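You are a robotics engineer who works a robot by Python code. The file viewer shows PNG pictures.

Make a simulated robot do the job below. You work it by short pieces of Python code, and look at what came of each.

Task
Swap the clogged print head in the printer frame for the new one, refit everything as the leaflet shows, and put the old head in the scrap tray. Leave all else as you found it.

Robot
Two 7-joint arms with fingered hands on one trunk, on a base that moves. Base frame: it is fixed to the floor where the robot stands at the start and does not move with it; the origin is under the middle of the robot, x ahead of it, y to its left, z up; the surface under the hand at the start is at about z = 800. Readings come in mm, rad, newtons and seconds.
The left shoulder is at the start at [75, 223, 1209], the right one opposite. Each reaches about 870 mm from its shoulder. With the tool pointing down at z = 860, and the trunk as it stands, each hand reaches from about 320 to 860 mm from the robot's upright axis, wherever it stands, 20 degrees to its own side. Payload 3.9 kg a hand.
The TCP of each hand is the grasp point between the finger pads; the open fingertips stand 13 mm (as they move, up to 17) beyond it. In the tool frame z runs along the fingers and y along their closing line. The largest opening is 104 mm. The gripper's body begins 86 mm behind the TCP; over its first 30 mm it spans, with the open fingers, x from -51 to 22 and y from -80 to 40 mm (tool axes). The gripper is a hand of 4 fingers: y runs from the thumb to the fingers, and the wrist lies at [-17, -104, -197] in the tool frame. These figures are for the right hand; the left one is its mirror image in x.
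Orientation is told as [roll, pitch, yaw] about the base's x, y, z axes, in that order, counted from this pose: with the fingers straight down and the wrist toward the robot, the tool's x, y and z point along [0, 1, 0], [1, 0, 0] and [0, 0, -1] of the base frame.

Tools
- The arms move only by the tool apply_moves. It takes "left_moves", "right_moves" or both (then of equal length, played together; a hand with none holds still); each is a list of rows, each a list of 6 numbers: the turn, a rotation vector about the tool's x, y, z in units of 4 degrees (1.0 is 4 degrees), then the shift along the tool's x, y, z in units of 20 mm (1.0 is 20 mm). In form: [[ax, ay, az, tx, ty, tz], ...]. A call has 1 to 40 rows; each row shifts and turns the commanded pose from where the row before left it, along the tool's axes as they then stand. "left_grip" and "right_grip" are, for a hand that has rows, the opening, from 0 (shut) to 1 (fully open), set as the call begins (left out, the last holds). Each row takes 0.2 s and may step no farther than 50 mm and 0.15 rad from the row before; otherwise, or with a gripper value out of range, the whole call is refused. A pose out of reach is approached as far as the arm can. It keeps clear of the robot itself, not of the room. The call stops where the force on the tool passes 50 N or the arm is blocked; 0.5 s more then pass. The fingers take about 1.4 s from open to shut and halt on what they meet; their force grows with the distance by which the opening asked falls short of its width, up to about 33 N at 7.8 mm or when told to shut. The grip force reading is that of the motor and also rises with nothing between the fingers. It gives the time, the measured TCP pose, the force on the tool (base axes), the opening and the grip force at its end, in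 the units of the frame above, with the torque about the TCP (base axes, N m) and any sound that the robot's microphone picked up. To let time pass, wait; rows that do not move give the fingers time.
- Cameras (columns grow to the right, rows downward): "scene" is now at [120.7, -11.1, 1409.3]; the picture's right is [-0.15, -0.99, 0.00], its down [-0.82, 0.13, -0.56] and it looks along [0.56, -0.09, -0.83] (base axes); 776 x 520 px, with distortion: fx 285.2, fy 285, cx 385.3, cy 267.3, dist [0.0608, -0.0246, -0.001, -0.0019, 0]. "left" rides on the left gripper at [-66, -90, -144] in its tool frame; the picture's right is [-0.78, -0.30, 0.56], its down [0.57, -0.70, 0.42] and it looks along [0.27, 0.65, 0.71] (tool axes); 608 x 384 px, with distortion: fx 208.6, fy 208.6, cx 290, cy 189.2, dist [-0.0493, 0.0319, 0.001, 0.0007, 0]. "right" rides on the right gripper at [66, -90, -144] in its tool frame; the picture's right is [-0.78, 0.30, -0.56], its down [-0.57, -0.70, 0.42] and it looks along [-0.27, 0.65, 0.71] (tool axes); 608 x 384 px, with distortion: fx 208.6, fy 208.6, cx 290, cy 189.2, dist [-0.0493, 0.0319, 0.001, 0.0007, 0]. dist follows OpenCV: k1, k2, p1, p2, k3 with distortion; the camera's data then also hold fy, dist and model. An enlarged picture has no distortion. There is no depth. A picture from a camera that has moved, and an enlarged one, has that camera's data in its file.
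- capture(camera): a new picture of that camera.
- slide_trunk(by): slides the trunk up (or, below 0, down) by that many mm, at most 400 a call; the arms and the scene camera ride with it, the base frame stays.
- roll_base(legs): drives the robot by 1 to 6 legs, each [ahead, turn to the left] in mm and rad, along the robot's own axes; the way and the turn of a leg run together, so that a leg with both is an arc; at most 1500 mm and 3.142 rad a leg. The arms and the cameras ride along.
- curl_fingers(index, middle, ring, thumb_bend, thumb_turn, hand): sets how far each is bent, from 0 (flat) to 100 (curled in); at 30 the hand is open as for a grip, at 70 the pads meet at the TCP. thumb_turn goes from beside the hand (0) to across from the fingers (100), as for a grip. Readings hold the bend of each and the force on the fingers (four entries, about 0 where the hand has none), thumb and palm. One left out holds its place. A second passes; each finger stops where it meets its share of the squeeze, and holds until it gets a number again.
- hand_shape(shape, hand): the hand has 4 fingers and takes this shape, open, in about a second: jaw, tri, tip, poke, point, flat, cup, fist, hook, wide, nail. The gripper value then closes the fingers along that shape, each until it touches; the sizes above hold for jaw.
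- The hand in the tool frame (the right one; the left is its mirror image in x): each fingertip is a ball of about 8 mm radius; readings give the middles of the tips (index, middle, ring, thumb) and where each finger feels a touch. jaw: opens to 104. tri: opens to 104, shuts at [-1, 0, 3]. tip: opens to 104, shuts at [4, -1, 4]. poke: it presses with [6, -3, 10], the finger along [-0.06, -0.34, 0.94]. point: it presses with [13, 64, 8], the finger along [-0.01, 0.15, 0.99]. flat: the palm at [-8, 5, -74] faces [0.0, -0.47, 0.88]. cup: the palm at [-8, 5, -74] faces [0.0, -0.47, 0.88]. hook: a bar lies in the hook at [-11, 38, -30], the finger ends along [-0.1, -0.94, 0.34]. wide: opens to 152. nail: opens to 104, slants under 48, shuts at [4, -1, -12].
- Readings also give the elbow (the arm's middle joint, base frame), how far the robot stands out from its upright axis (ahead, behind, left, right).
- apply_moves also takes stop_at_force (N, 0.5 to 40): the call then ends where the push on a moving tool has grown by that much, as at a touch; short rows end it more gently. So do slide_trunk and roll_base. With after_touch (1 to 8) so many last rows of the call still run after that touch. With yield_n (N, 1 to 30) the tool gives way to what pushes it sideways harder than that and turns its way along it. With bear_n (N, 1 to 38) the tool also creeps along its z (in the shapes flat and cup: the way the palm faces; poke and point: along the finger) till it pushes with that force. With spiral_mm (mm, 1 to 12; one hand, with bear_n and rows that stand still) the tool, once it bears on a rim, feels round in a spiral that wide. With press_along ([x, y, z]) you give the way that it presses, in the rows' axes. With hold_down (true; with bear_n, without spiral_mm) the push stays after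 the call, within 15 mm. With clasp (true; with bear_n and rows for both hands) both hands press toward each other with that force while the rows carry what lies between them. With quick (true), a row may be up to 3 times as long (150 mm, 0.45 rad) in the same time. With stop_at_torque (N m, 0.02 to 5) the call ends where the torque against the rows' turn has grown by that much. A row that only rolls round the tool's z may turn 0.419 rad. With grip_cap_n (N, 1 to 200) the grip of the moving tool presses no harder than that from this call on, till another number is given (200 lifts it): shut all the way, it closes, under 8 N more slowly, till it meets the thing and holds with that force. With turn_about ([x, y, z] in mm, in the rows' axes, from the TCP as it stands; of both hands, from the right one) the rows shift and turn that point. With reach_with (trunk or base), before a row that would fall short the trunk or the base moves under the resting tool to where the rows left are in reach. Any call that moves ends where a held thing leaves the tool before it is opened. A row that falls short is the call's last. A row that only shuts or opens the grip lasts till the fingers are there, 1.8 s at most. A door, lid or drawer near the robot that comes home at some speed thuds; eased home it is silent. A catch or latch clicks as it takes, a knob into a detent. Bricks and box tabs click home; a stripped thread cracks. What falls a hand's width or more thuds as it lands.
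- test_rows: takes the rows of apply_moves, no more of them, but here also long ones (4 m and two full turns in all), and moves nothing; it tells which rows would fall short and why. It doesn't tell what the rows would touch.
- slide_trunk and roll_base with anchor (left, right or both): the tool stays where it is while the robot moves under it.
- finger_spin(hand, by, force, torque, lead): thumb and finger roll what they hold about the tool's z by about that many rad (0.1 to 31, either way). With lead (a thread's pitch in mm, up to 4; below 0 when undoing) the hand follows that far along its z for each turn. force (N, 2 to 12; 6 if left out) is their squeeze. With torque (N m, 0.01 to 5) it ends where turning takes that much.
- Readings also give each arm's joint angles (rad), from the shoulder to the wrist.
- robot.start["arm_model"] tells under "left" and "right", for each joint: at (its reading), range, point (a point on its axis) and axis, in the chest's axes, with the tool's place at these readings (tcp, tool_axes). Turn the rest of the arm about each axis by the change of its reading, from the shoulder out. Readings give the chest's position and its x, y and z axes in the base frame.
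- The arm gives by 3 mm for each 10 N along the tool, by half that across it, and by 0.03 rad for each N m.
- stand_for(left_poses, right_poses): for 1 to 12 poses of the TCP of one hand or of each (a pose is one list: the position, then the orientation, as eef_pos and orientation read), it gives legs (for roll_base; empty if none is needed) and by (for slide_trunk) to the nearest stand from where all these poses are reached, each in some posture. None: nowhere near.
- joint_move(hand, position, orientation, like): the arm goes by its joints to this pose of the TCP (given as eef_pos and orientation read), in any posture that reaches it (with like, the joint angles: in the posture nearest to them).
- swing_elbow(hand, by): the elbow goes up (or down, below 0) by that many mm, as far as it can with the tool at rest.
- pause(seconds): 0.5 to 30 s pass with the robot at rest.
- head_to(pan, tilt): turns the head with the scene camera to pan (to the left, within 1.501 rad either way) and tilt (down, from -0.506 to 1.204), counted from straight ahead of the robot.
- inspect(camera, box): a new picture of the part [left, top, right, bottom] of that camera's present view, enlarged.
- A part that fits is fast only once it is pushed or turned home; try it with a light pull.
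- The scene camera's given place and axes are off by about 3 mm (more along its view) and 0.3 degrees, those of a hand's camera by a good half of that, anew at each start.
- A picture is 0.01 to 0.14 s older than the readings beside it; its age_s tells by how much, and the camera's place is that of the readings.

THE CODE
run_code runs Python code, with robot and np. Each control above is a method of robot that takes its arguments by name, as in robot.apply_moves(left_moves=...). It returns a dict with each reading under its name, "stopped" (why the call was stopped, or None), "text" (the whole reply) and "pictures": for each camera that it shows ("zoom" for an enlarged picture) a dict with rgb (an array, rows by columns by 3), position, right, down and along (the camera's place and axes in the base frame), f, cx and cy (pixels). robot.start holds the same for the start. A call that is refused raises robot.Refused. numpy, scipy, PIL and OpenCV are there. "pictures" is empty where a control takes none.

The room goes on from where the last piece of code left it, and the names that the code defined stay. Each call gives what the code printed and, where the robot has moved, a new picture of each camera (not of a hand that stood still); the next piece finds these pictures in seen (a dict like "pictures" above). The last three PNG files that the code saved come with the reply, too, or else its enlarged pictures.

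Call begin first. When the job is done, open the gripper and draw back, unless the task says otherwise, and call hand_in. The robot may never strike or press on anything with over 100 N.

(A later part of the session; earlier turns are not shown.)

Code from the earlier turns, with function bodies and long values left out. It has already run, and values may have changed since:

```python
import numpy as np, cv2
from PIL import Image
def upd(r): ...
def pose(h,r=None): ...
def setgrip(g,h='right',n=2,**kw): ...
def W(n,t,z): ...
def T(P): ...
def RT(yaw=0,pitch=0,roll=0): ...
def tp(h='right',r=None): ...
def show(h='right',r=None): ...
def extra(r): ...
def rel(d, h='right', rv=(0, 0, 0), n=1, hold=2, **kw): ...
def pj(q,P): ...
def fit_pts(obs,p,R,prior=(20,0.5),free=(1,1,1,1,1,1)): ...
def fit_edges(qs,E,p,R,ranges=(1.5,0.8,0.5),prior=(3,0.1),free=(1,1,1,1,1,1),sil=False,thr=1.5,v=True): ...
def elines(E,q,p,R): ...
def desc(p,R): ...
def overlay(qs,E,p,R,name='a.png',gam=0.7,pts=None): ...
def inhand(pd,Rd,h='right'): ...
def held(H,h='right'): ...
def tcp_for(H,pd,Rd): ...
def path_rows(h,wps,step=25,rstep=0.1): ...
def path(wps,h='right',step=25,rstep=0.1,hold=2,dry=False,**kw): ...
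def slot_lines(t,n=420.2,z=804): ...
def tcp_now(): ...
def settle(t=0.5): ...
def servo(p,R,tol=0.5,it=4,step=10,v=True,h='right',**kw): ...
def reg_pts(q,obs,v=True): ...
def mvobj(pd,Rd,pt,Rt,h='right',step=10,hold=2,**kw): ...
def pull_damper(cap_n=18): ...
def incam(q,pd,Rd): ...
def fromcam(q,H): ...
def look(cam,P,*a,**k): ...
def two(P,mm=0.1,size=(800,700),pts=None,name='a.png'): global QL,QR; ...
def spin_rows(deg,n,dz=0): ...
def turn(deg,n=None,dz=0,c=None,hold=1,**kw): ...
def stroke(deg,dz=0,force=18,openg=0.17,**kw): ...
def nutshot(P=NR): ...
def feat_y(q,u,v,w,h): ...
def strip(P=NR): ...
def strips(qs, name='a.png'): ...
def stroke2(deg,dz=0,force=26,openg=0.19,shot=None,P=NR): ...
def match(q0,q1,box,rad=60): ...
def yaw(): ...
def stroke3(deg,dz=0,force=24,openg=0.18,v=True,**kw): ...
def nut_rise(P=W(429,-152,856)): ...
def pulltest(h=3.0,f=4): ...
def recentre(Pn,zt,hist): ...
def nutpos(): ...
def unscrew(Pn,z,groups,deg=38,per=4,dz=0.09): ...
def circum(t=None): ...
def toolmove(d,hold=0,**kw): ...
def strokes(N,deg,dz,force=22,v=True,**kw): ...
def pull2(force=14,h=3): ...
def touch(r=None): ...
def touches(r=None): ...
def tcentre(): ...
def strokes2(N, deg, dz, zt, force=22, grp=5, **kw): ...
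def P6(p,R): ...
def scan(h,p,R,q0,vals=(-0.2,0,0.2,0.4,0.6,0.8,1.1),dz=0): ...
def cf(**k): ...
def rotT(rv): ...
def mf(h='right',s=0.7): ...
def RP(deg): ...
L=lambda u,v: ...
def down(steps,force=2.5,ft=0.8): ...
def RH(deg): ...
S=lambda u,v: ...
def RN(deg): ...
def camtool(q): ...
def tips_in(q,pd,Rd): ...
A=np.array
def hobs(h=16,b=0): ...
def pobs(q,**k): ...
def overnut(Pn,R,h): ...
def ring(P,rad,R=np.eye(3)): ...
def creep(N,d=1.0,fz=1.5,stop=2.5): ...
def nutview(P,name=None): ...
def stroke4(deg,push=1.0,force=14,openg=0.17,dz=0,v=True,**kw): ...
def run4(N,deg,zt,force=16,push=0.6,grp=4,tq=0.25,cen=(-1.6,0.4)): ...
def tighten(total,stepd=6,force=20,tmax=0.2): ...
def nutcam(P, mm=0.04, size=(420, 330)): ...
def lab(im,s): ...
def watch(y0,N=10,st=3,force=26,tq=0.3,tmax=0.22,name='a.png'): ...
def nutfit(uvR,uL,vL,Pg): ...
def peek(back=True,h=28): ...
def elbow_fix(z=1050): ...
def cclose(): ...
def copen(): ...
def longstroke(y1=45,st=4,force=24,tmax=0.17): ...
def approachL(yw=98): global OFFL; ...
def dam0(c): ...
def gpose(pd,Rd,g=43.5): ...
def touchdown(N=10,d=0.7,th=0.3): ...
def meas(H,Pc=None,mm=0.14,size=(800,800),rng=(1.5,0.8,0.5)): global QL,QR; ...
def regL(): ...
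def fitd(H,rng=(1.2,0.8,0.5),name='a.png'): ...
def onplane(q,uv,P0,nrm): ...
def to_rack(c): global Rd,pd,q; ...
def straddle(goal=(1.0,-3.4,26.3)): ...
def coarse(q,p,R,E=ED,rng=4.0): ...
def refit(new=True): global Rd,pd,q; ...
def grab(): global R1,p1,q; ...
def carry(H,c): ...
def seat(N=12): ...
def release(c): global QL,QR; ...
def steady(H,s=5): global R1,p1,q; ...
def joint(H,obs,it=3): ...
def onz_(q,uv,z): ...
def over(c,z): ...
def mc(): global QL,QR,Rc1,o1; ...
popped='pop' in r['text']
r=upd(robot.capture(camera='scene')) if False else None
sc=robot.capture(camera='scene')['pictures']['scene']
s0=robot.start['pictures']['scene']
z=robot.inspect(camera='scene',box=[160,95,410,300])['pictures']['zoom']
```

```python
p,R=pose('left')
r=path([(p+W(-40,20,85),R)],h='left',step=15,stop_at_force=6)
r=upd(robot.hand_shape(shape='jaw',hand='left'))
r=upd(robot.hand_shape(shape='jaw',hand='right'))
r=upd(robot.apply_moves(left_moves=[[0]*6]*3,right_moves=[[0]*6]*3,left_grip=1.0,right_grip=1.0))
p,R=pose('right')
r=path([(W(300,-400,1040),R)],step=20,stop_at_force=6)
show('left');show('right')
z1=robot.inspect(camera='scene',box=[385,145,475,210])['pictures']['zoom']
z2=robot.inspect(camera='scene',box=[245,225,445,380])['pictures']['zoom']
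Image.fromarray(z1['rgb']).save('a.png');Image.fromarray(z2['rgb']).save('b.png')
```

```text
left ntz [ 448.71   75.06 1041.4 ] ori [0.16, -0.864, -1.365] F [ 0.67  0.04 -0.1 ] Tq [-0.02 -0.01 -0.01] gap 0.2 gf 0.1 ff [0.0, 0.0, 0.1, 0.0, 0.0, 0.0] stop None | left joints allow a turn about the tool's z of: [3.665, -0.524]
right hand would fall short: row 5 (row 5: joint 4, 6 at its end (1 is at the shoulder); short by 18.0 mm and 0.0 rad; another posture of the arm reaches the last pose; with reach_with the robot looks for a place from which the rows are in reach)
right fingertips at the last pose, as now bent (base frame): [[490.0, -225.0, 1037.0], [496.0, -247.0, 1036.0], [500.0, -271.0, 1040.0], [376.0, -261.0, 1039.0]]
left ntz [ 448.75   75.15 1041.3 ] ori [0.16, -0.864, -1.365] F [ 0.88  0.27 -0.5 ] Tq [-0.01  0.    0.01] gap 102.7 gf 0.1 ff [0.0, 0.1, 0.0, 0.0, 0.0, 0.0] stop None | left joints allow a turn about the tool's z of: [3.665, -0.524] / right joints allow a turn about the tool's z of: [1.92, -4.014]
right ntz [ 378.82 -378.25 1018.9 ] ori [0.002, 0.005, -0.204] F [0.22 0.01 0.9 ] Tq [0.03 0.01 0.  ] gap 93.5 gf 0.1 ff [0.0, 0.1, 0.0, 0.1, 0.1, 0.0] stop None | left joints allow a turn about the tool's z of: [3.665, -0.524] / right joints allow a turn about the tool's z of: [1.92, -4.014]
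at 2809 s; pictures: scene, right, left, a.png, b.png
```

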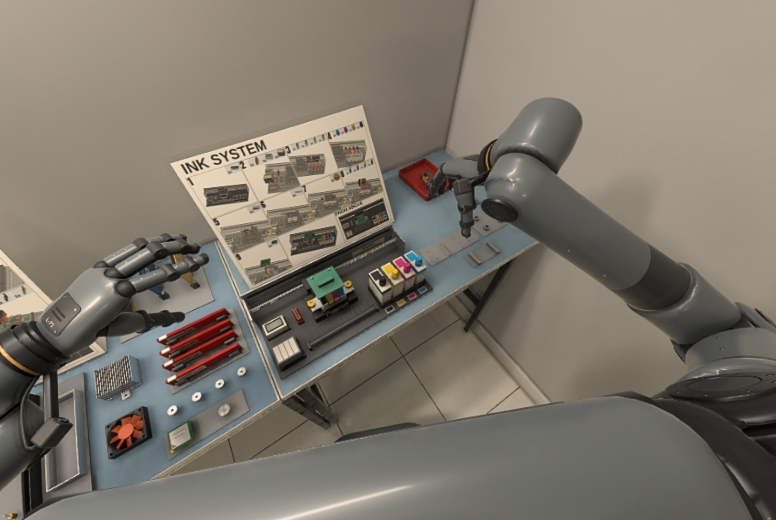

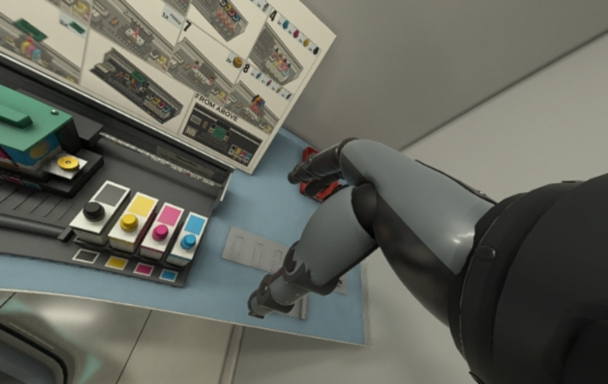

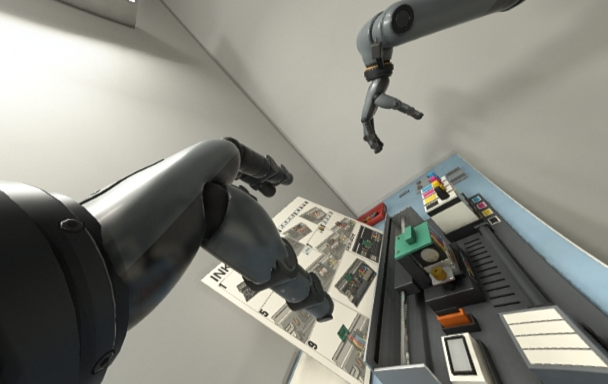

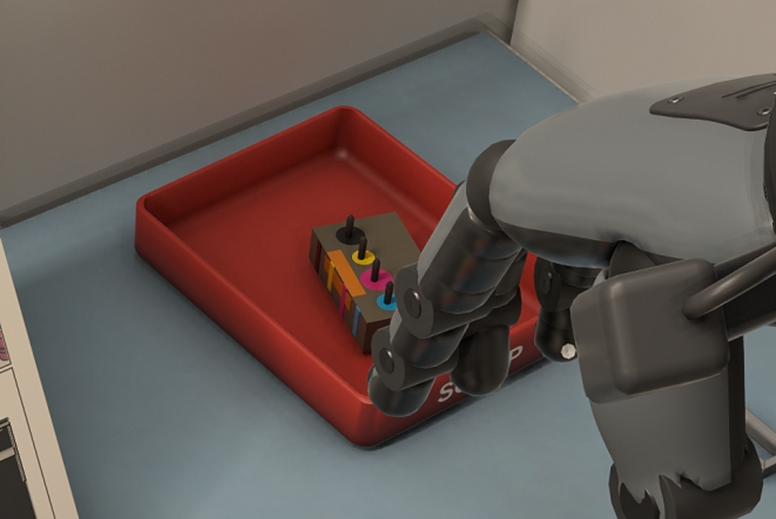

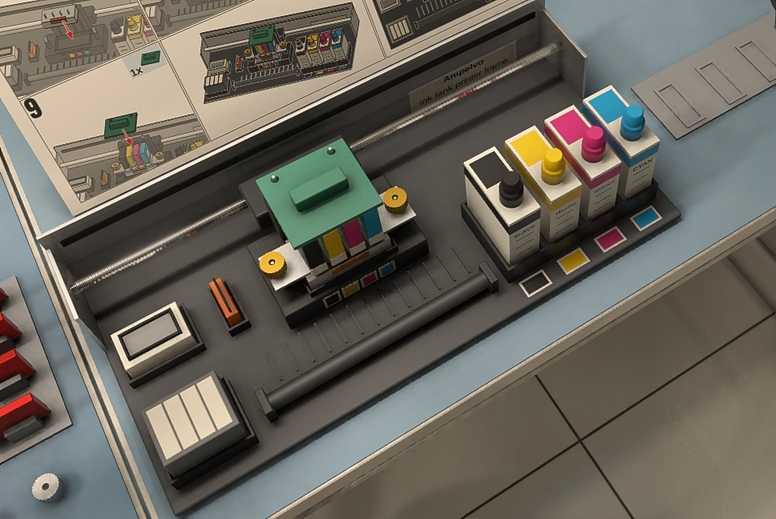

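Request:
hand_in()

```text
Handed in.
```

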